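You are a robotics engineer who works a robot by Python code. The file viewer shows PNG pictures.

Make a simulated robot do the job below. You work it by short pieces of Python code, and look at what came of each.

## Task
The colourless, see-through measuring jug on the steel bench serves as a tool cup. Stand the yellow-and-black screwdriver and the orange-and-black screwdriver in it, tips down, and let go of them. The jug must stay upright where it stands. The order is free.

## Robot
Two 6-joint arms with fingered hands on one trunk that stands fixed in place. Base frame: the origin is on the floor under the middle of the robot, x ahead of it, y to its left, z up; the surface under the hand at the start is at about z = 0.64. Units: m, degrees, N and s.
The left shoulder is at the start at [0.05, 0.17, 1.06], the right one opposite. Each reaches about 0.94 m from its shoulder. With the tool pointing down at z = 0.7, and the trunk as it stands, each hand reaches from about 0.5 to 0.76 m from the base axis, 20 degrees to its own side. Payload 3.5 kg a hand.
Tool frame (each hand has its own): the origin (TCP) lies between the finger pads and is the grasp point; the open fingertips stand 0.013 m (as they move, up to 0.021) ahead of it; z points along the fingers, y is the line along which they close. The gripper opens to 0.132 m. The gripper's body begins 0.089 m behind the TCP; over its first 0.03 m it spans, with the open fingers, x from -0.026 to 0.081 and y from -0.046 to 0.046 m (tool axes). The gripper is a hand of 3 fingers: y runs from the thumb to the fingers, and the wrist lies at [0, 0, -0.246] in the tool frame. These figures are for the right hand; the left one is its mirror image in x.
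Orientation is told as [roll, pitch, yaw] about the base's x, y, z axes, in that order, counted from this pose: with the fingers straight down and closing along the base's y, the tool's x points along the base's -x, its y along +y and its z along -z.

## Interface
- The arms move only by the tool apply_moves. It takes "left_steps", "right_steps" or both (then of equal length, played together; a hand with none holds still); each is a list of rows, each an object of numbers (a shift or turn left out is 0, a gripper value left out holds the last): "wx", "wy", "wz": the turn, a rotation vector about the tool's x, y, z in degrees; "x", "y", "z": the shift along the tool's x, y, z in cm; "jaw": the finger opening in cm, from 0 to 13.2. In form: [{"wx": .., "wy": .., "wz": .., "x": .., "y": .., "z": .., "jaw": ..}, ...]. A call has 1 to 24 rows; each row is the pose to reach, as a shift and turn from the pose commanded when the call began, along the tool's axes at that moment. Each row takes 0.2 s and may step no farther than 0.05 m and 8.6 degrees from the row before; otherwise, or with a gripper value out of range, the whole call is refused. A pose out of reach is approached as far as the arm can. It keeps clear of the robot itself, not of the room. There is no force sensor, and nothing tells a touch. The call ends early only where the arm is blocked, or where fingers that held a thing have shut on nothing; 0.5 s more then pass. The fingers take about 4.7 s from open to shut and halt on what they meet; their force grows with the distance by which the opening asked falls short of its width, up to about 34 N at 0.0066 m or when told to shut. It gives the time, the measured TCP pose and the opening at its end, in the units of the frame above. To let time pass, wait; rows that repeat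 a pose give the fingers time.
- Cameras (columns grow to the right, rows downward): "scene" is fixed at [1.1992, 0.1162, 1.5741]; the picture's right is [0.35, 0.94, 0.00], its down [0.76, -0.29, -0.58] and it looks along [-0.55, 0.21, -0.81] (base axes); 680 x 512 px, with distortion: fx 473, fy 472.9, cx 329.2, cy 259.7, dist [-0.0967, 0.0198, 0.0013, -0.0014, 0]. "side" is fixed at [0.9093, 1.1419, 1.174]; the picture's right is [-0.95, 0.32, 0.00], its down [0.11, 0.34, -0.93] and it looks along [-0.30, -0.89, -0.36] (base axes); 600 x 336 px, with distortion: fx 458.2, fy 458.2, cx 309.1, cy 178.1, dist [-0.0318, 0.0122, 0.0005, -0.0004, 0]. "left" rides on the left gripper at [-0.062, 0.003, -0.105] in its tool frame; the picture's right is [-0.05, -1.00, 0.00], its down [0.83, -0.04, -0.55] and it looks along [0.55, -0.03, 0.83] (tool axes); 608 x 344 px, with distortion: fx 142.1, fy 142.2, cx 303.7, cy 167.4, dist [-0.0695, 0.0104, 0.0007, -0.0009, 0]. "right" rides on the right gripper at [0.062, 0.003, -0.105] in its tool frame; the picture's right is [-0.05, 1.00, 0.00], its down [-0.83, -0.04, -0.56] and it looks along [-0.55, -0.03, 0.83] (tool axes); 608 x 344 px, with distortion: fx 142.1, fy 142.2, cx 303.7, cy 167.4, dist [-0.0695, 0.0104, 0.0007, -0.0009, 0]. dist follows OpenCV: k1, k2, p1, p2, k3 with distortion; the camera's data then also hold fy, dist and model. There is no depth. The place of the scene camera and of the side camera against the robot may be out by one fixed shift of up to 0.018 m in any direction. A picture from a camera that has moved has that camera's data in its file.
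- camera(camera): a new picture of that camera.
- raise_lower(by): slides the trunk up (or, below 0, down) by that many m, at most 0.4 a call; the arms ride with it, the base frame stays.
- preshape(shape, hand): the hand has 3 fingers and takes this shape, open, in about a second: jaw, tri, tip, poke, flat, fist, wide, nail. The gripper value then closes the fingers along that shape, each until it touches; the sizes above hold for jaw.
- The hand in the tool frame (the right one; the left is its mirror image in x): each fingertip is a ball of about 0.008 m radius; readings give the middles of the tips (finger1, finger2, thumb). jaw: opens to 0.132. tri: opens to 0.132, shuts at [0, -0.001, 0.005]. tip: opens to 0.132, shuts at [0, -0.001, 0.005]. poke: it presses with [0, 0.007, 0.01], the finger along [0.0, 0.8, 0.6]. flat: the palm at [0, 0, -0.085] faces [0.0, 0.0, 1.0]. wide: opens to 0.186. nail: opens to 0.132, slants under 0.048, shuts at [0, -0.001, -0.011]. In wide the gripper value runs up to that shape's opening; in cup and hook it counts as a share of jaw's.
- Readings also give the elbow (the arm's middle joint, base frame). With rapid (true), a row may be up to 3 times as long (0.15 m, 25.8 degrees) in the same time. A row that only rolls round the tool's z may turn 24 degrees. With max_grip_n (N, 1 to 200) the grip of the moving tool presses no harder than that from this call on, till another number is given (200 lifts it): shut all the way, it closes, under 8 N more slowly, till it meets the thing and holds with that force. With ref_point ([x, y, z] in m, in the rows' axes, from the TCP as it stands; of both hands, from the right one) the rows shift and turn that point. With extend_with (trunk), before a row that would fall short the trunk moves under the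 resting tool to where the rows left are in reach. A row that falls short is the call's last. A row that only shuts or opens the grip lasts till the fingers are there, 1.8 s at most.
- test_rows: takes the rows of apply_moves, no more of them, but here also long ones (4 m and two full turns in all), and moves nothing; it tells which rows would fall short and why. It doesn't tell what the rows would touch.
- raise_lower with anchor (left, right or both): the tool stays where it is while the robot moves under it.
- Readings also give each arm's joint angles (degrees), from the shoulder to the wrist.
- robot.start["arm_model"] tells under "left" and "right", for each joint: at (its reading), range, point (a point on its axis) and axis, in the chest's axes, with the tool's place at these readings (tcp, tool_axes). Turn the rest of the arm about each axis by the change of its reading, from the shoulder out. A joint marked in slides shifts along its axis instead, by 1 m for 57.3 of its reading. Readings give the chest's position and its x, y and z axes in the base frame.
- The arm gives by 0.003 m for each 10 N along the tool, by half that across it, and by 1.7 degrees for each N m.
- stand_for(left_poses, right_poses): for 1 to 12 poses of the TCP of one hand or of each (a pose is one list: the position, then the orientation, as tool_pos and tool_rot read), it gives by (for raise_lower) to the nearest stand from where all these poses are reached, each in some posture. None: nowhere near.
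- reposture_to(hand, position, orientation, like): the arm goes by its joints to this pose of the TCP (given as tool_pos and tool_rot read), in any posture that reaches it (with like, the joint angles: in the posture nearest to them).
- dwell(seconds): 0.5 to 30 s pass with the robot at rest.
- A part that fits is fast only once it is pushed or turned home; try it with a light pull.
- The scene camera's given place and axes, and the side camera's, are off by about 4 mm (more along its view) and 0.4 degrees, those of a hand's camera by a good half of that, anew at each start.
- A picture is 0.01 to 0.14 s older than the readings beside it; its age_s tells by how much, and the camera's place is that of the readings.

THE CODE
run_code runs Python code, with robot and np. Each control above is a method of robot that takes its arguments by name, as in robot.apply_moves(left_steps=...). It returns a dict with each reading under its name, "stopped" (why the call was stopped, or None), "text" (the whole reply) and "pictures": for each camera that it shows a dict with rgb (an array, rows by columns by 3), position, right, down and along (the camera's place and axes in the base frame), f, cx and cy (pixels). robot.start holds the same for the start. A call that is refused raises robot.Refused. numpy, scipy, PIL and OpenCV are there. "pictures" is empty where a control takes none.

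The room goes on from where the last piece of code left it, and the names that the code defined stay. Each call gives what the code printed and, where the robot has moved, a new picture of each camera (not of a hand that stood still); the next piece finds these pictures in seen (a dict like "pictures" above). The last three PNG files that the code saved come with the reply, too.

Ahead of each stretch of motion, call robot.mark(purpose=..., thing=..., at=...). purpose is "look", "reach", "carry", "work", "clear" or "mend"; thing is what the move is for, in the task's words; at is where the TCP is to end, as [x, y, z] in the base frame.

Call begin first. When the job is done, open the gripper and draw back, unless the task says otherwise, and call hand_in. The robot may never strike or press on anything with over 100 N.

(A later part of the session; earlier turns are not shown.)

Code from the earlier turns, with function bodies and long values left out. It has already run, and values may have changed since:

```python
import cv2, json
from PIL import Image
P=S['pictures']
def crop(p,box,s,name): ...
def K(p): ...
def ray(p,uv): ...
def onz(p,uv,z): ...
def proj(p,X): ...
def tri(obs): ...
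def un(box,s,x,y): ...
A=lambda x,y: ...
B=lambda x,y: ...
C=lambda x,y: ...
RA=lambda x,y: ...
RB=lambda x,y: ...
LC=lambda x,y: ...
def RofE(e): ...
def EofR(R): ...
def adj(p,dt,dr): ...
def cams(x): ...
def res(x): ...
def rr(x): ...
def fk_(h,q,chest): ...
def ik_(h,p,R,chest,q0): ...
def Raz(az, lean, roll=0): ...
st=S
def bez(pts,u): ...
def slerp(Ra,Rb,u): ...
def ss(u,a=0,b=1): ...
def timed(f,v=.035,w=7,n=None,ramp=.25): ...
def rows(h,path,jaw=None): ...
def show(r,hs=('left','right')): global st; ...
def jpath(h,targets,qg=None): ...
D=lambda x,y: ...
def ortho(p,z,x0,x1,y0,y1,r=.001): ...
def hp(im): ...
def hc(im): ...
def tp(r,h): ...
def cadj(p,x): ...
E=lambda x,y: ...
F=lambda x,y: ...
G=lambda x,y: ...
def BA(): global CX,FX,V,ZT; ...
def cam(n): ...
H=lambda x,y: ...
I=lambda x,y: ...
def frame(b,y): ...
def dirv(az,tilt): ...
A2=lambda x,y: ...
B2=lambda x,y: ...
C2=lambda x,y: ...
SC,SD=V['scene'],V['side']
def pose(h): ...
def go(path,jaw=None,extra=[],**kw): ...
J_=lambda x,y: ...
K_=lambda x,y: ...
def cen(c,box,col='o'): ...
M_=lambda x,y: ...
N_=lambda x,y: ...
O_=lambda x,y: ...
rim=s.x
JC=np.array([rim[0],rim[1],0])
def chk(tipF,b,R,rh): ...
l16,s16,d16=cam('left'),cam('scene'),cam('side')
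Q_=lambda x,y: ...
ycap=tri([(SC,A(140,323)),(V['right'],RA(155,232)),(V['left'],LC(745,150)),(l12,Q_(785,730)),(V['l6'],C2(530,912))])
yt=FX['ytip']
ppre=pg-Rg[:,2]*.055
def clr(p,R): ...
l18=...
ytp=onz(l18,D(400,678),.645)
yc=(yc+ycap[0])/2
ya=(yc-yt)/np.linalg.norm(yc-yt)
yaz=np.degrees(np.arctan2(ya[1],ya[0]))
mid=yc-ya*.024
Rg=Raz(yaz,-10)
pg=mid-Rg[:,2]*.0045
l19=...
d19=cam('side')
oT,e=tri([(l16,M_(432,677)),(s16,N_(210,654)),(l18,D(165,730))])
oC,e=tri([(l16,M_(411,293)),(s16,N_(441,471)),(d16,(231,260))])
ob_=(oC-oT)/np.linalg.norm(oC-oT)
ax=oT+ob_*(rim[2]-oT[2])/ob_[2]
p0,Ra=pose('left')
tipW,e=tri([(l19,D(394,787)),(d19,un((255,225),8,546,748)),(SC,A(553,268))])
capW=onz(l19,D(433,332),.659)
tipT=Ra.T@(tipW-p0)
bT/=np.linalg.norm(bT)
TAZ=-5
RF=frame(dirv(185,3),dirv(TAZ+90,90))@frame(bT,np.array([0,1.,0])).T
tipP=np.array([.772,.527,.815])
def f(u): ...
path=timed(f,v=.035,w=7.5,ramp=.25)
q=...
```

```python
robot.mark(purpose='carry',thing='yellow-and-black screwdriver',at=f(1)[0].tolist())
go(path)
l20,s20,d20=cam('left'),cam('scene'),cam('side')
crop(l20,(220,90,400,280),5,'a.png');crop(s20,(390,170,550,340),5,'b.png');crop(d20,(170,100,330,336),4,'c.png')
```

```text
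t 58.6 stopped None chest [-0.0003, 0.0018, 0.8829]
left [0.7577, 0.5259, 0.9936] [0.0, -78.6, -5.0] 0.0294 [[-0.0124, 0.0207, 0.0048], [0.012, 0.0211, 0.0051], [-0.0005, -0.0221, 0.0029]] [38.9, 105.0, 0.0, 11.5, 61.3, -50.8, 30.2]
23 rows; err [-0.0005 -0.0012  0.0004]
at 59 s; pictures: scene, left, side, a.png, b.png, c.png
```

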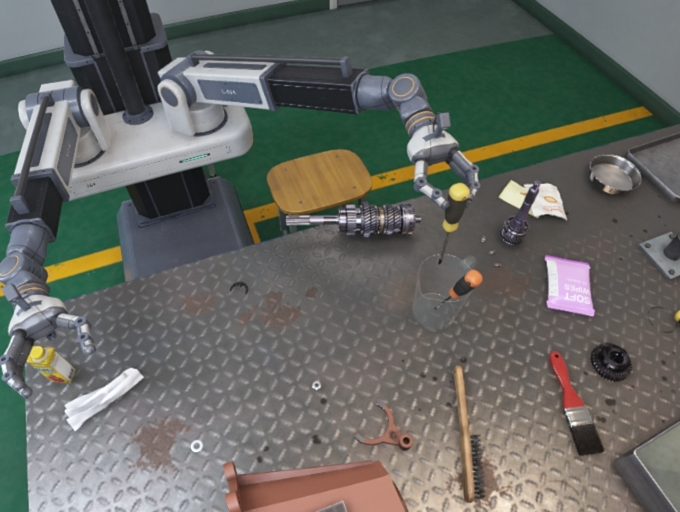

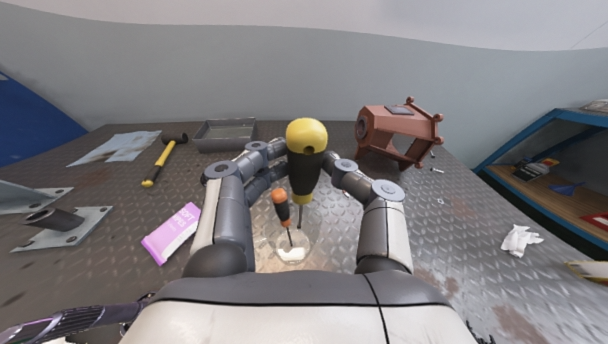

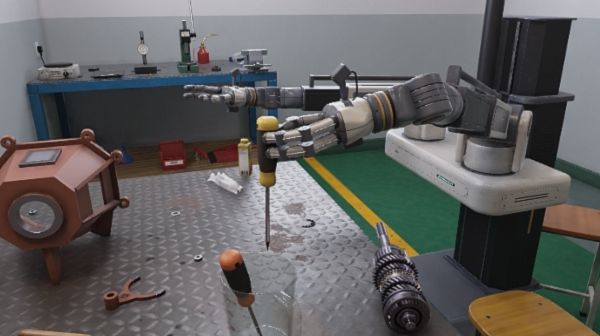

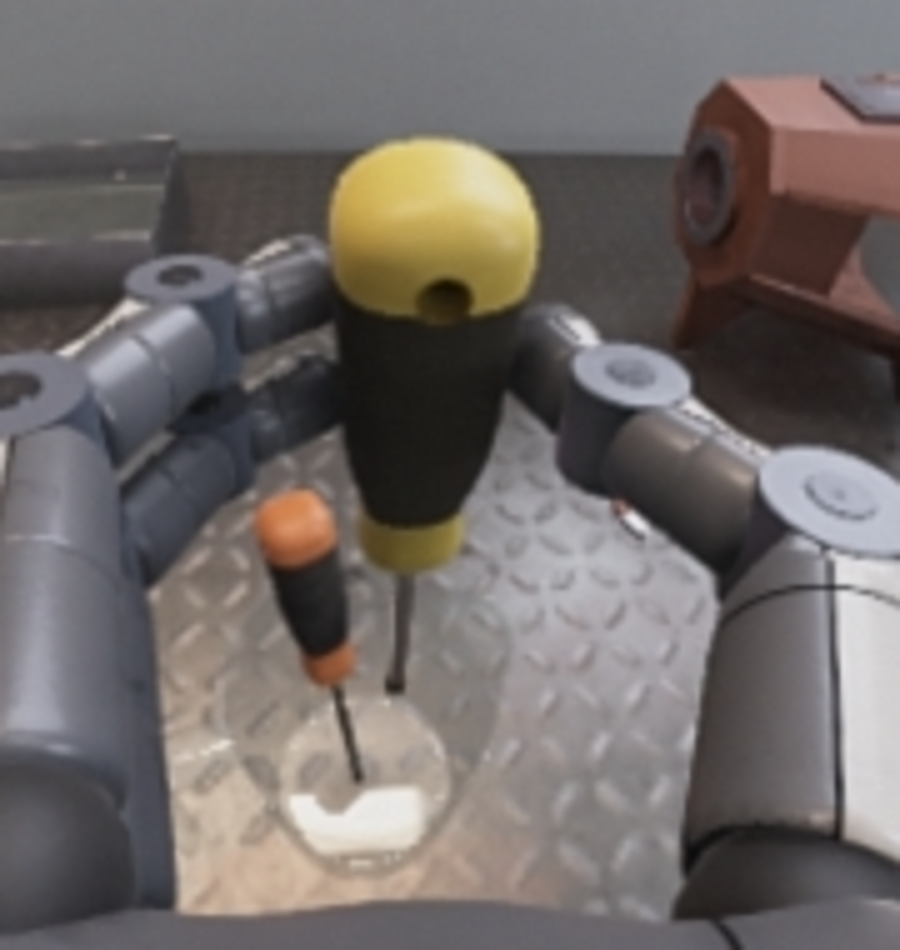

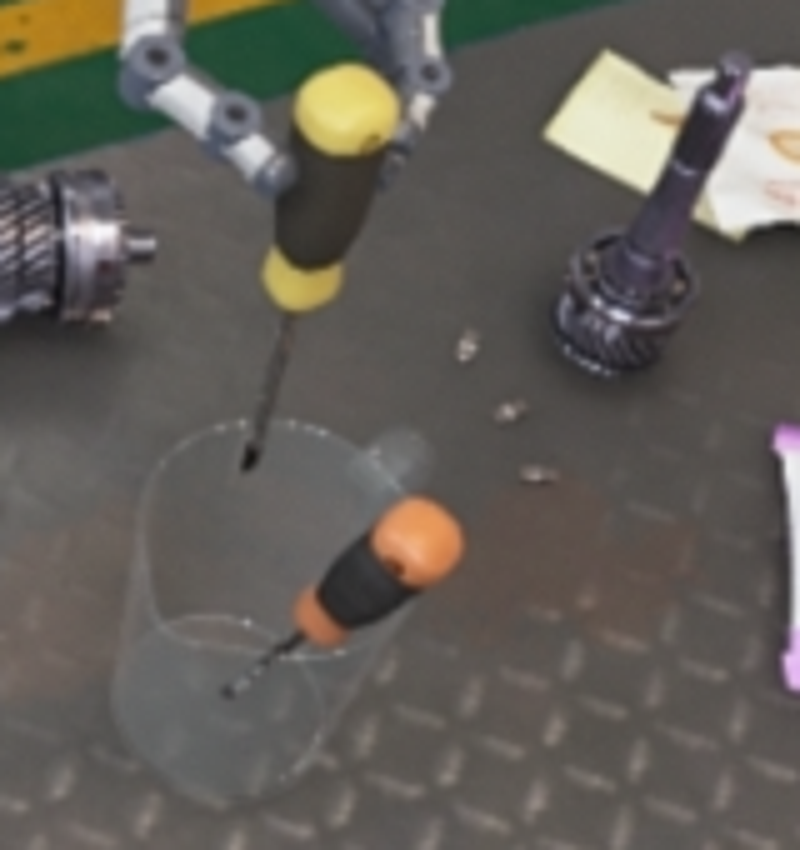

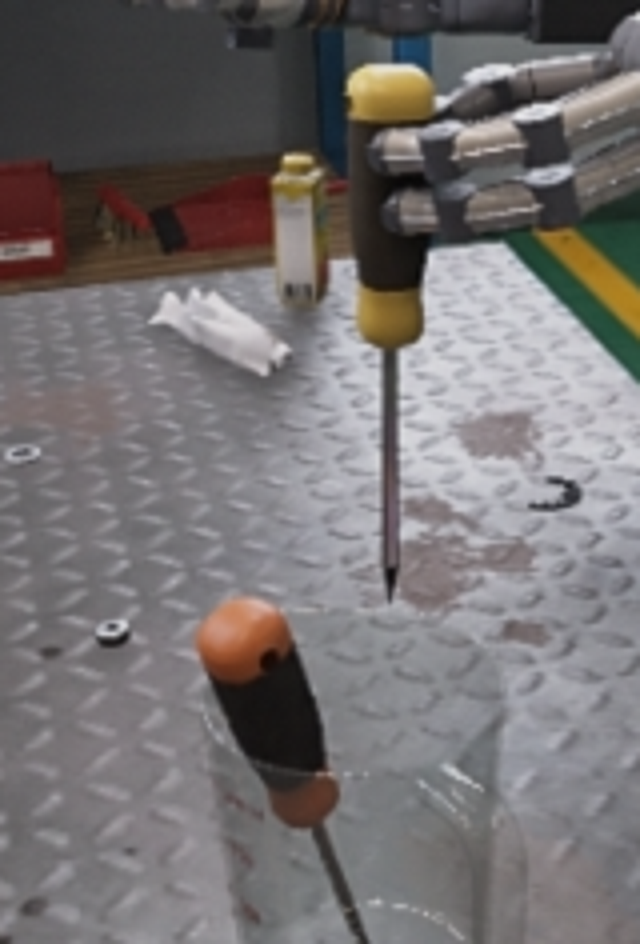

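```python
N2=lambda x,y:un((390,170),5,x,y)
p0,Ra=pose('left')
tipW,e=tri([(l20,M_(395,691)),(s20,N2(247,470)),(d20,O_(390,601))]);print(tipW,e,p0+Ra@tipT)
capW,e=tri([(l20,M_(433,230)),(s20,N2(347,110)),(d20,O_(390,95))]);print(capW,e,np.linalg.norm(capW-tipW))
tipT=Ra.T@(tipW-p0);bT=Ra.T@(capW-tipW);bT/=np.linalg.norm(bT);print(tipT,bT)
tipF=np.array([.787,.528,.648])
for g in np.arange(8,20,.1):
    bF=dirv(185,g);ax=tipF+bF*(rim[2]-tipF[2])/bF[2]
    if np.linalg.norm((ax-JC)[:2])>.0355:break
RF=frame(bF,dirv(TAZ+90,90))@frame(bT,np.array([0,1.,0])).T;print(g);chk(tipF,bF,RF,.016)
def f(u):
    R=slerp(Ra,RF,u);t=bez([tipW,tipF],u);return t-R@tipT,R
path=timed(f,v=.022,ramp=.4)
so_=np.linspace(0,.2,41);ro=np.where(so_>.095,.017,.003);sy=np.linspace(0,.21,43);ry=np.where(sy>.105,.018,.004)
for p,R in path[::2]+path[-1:]:
    Y=p+R@tipT+np.outer(sy,R@bT);O=oT+np.outer(so_,ob_)
    print(p,round((np.linalg.norm(Y[:,None]-O[None],axis=2)-ry[:,None]-ro[None]).min(),4),'wrist',p-R[:,2]*.246,'underside',p+R@np.array([.06,0,-.14]))
```

```text
[0.7694 0.5259 0.8138] [0.0004331061315385633, 0.00040243331563327126, 9.435413406494063e-05] [0.7719 0.5263 0.8152]
[0.7621 0.5249 1.0169] [0.0008853677083502058, 0.00041862402650498883, 0.0009610624780737398] 0.20325262403702418
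[0.1738 0.0003 0.0469] [-0.9724 -0.0072 -0.2331]
13.49999999999998
TCP [0.7403 0.5258 0.8218] gap to rim 0.006919902422914036 [ 40.1323  84.0451   0.       9.4048  95.7557 -44.9754 -10.1319]
   ball 0.0416 0.0252
   ballopen 0.0443 0.0255
   kn 0.0601 0.016
   kn2 0.0928 0.0145
   th 0.062 0.0355
[0.7577 0.5265 0.9916] 0.0448 wrist [0.5174 0.5475 1.0398] underside [0.6093 0.5395 0.9602]
[0.7562 0.5264 0.9769] 0.0395 wrist [0.5151 0.5473 1.0211] underside [0.6083 0.5394 0.943 ]
[0.7531 0.5263 0.9477] 0.0292 wrist [0.5106 0.5468 0.9836] underside [0.6064 0.5393 0.9088]
[0.7489 0.5261 0.9075] 0.0213 wrist [0.505  0.5463 0.9321] underside [0.6042 0.5391 0.8618]
[0.7448 0.526  0.8673] 0.0167 wrist [0.5    0.5458 0.8807] underside [0.6023 0.539  0.815 ]
[0.7419 0.5259 0.8381] 0.0094 wrist [0.4968 0.5455 0.8434] underside [0.6013 0.5389 0.7812]
[0.7405 0.5258 0.8236] 0.0074 wrist [0.4953 0.5453 0.8248] underside [0.6008 0.5389 0.7643]
[0.7403 0.5258 0.8218] 0.0071 wrist [0.4951 0.5453 0.8225] underside [0.6007 0.5389 0.7622]
at 59 s; pictures: none, as the robot has not moved
```

```python
robot.mark(purpose='carry',thing='yellow-and-black screwdriver',at=f(1)[0].tolist())
go(path)
l21,s21,d21=cam('left'),cam('scene'),cam('side')
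crop(l21,(220,90,400,280),5,'a.png');crop(s21,(380,200,520,340),6,'b.png');crop(d21,(200,190,380,336),5,'c.png')
```

```text
t 62.0 stopped None chest [-0.0003, 0.0018, 0.8829]
left [0.7405, 0.5261, 0.8218] [89.5, -88.1, -94.2] 0.0294 [[-0.0124, 0.0207, 0.0048], [0.012, 0.0211, 0.0051], [-0.0005, -0.0221, 0.0029]] [40.3, 84.2, 0.0, 9.4, 95.9, -45.2, -10.2]
14 rows; err [ 0.0002  0.0003 -0.    ]
at 62 s; pictures: scene, left, side, a.png, b.png, c.png
```

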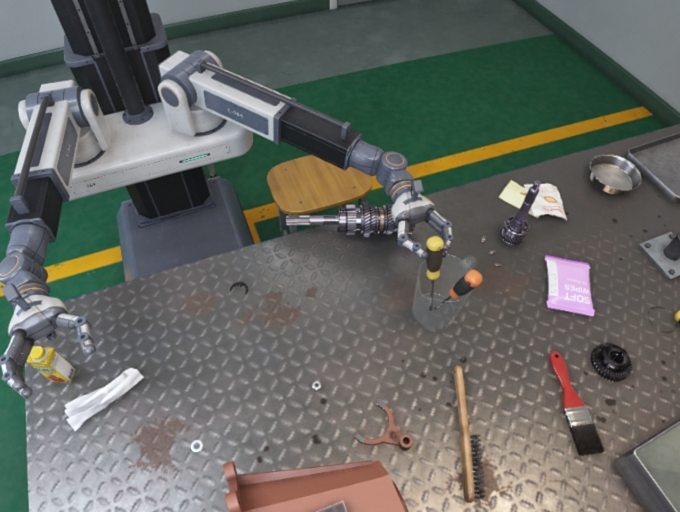

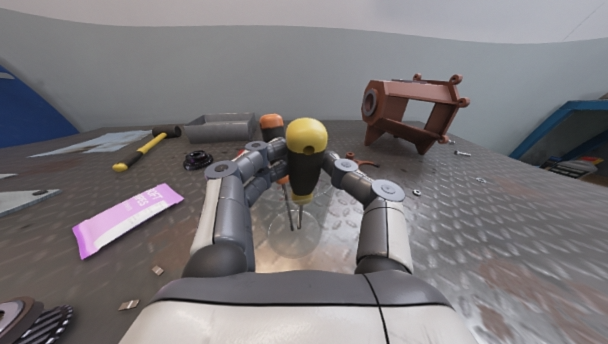

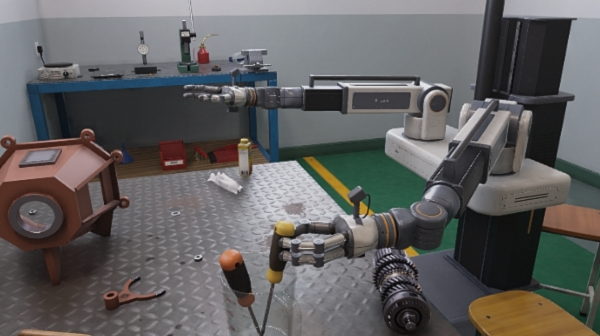

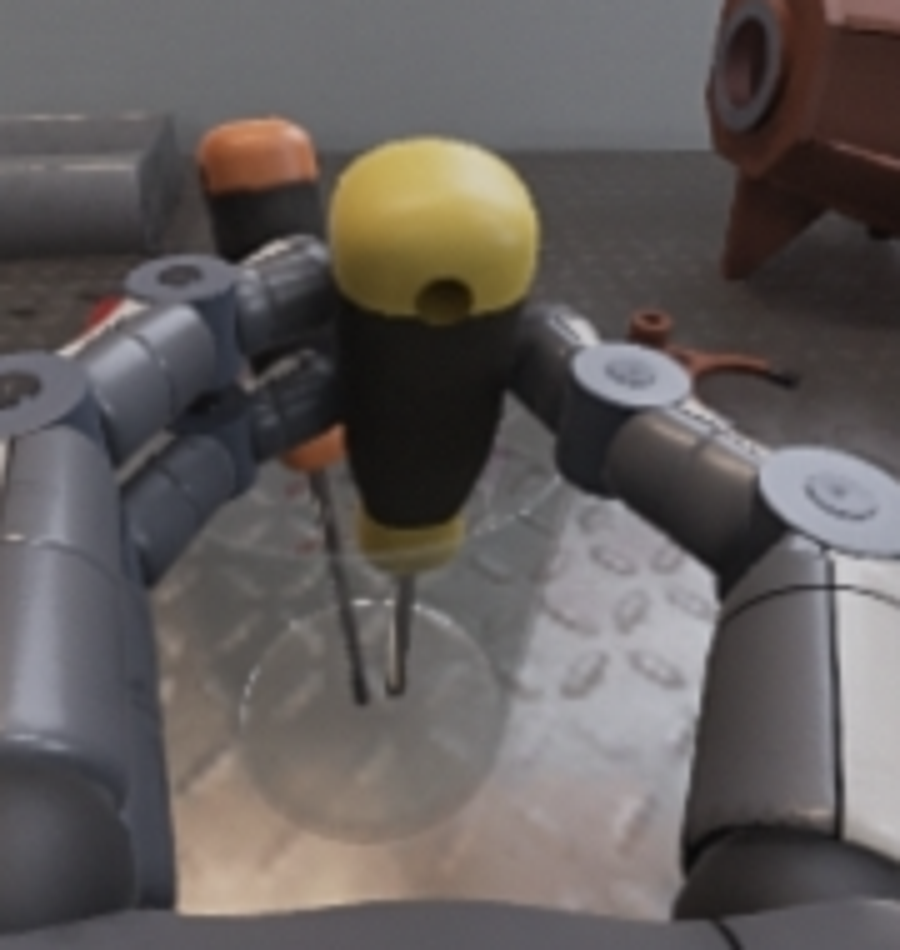

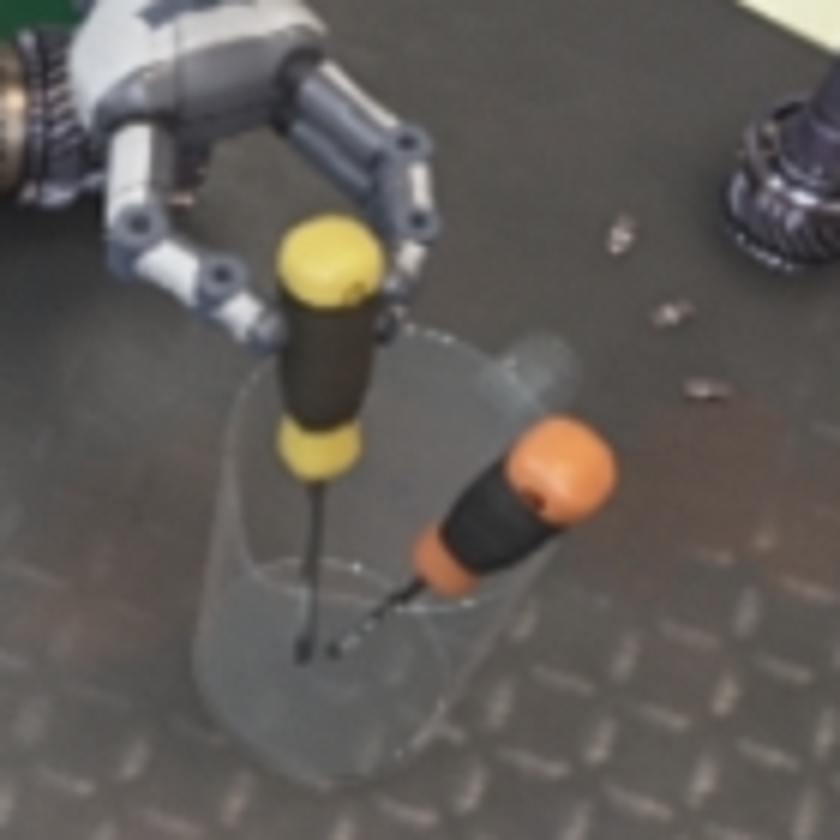

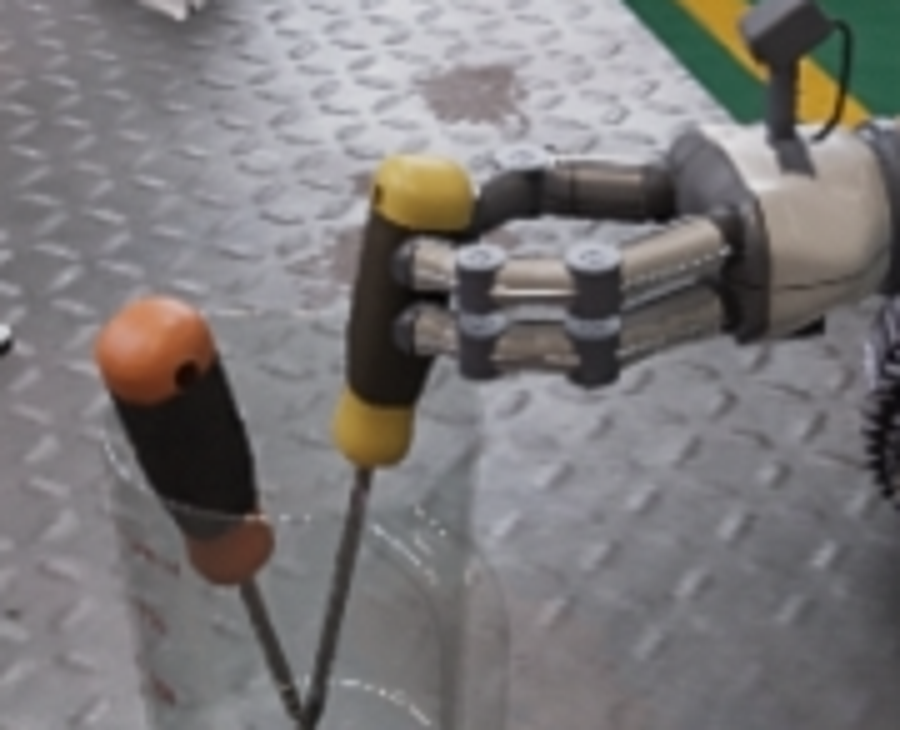

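```python
robot.mark(purpose='clear',thing='yellow-and-black screwdriver',at=pose('left')[0].tolist())
show(robot.apply_moves(left_steps=[{'jaw':7.0}]),['left'])
l22,s22,d22=cam('left'),cam('scene'),cam('side')
crop(l22,(220,90,400,280),5,'a.png');crop(s22,(380,200,520,340),6,'b.png')
```

```text
t 63.3 stopped None chest [-0.0003, 0.0018, 0.8829]
left [0.7404, 0.5261, 0.8223] [91.7, -88.0, -96.5] 0.0683 [[-0.013, 0.0421, 0.0054], [0.0128, 0.0424, 0.0053], [0.0004, -0.0442, 0.0043]] [40.3, 84.2, 0.0, 9.4, 96.0, -45.2, -10.3]
at 63 s; pictures: scene, left, side, a.png, b.png
```

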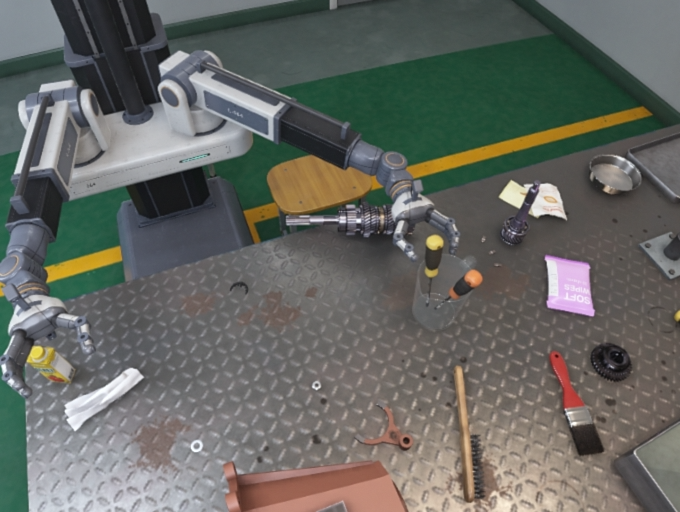

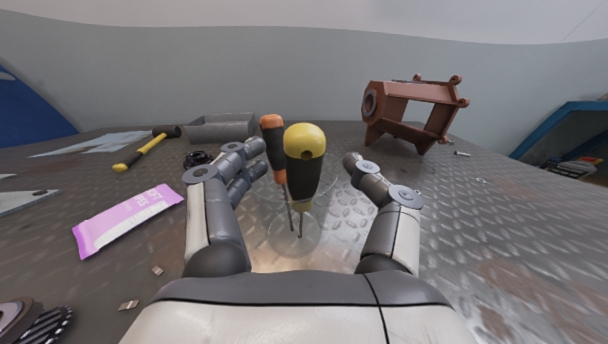

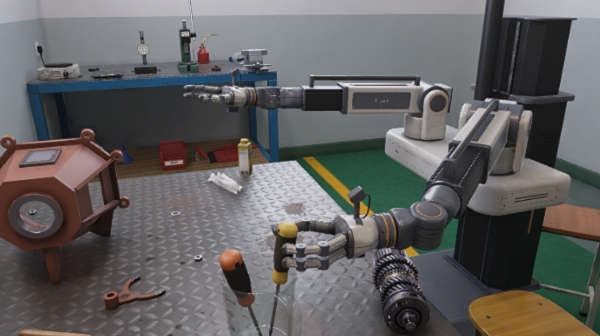

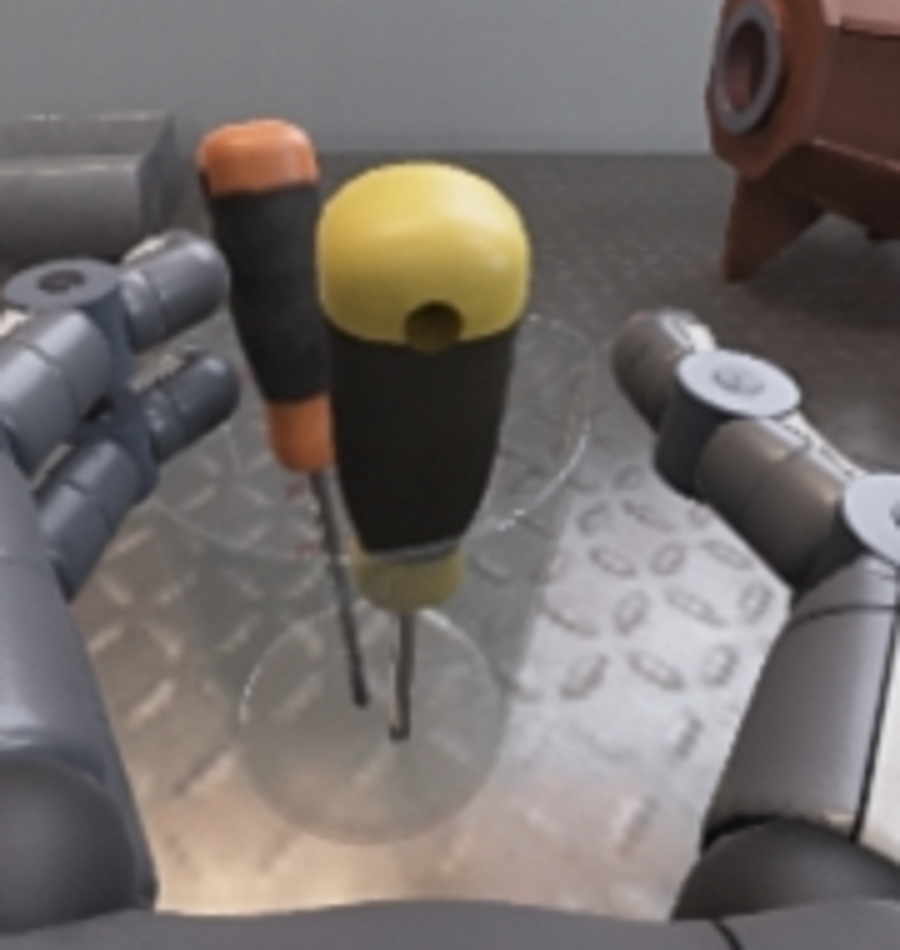

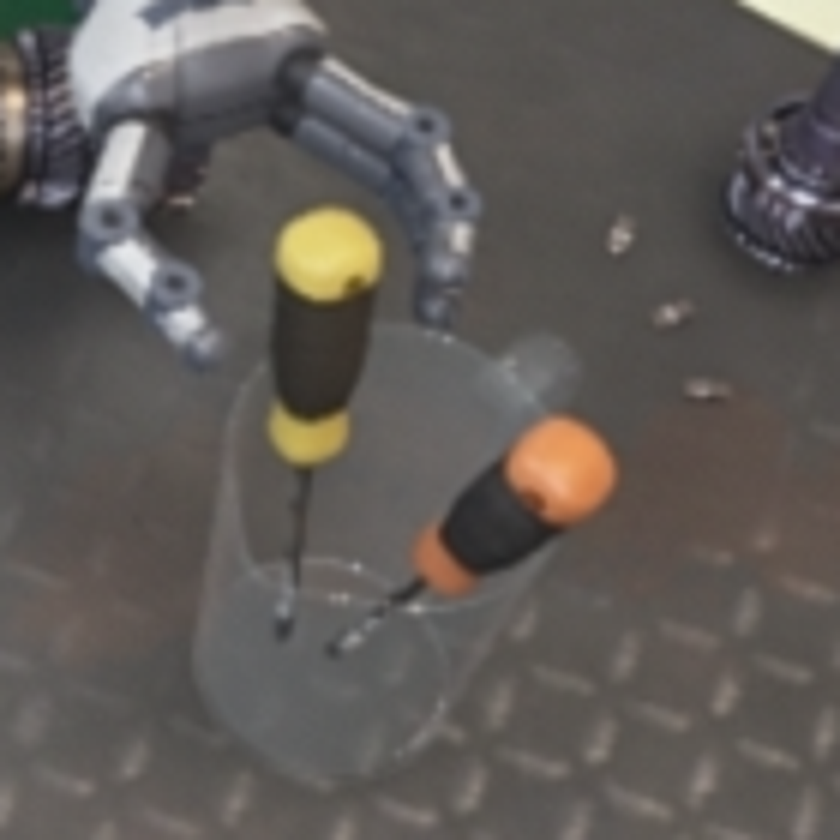

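```python
p0,Ra=pose('left');pe=p0-dirv(-5,90)*.12+[0,0,.11]
robot.mark(purpose='clear',thing='yellow-and-black screwdriver',at=pe.tolist())
path=timed(lambda u:(bez([p0,pe],u),Ra),v=.022,ramp=.3)
go(path,np.linspace(7.6,13.2,len(path)))
l23,s23,d23=cam('left'),cam('scene'),cam('side')
crop(s23,(380,200,520,340),6,'a.png');crop(d23,(200,190,380,336),5,'b.png')
df=np.abs(cv2.GaussianBlur(s23['rgb'].astype(np.float32),(0,0),.8)-cv2.GaussianBlur(P['scene']['rgb'].astype(np.float32),(0,0),.8))
Image.fromarray(np.clip(df*5,0,255).astype(np.uint8)).resize((1360,1024)).save('c.png')
```

```text
t 65.8 stopped None chest [-0.0005, 0.0017, 0.8829]
left [0.6215, 0.5368, 0.9323] [91.1, -88.0, -95.8] 0.1322 [[-0.0118, 0.0737, 0.005], [0.0125, 0.0746, 0.0048], [0.0, -0.075, 0.0047]] [49.9, 95.7, 0.0, 5.0, 86.0, -54.7, 5.0]
11 rows; err [0.0007 0.0004 0.0002]
at 66 s; pictures: scene, left, side, a.png, b.png, c.png
```

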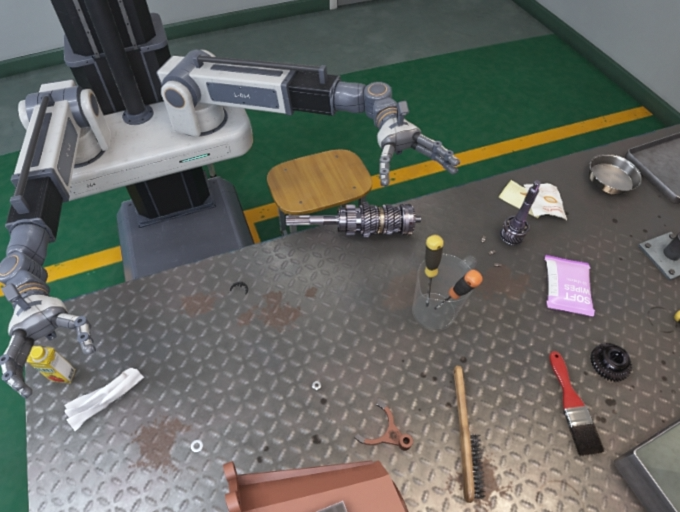

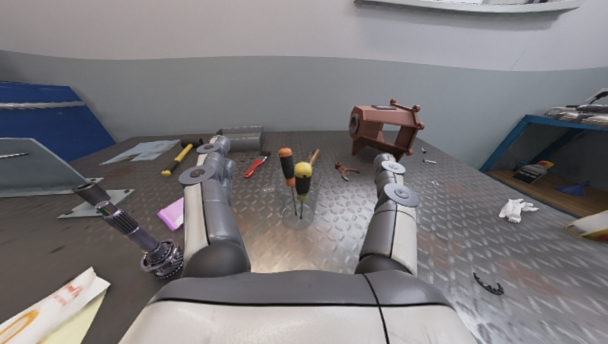

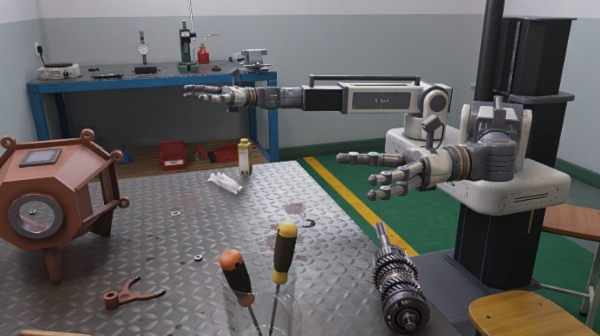

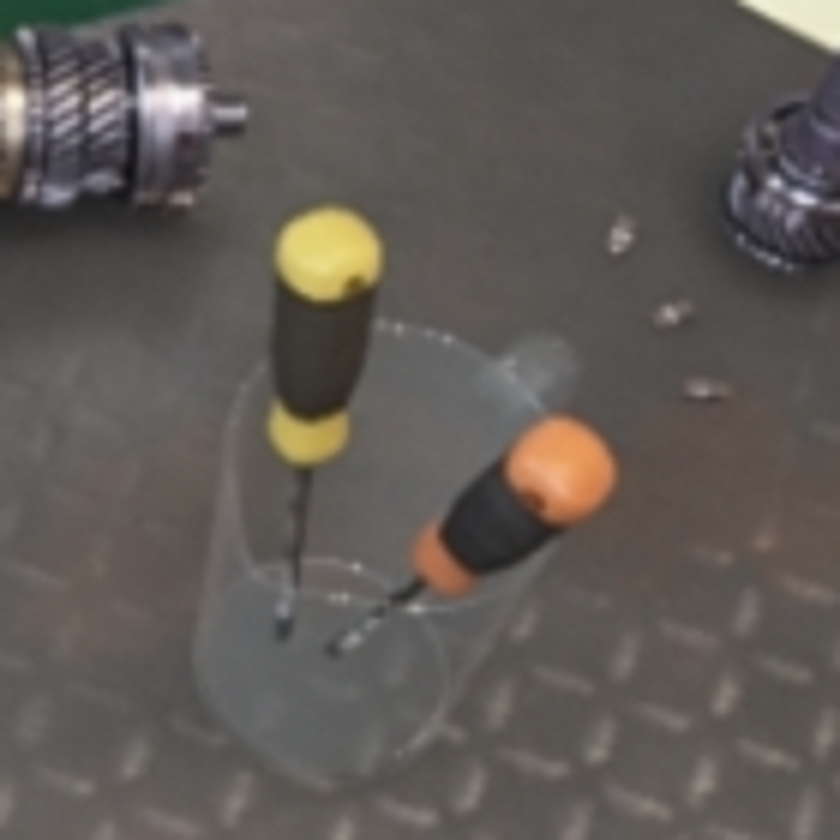

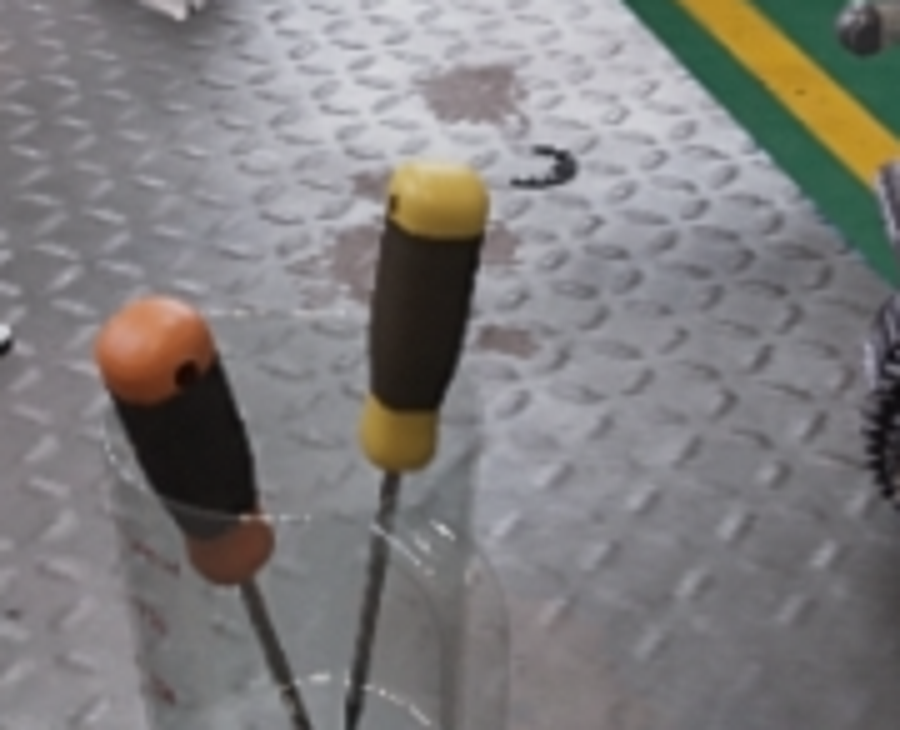

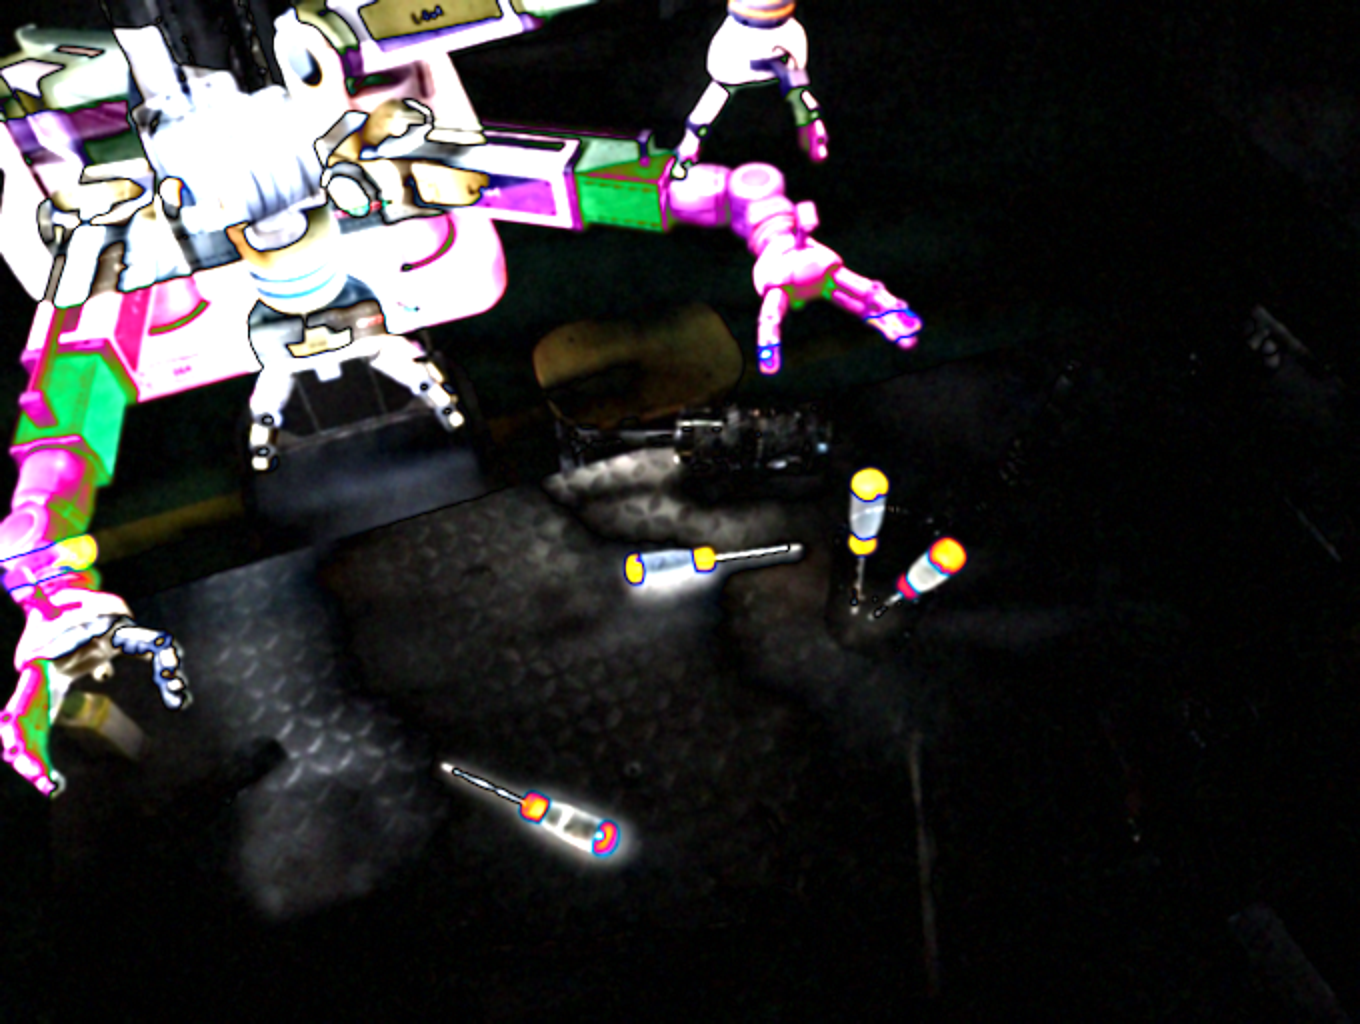

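Request:
hand_in()

```text
Handed in.
```

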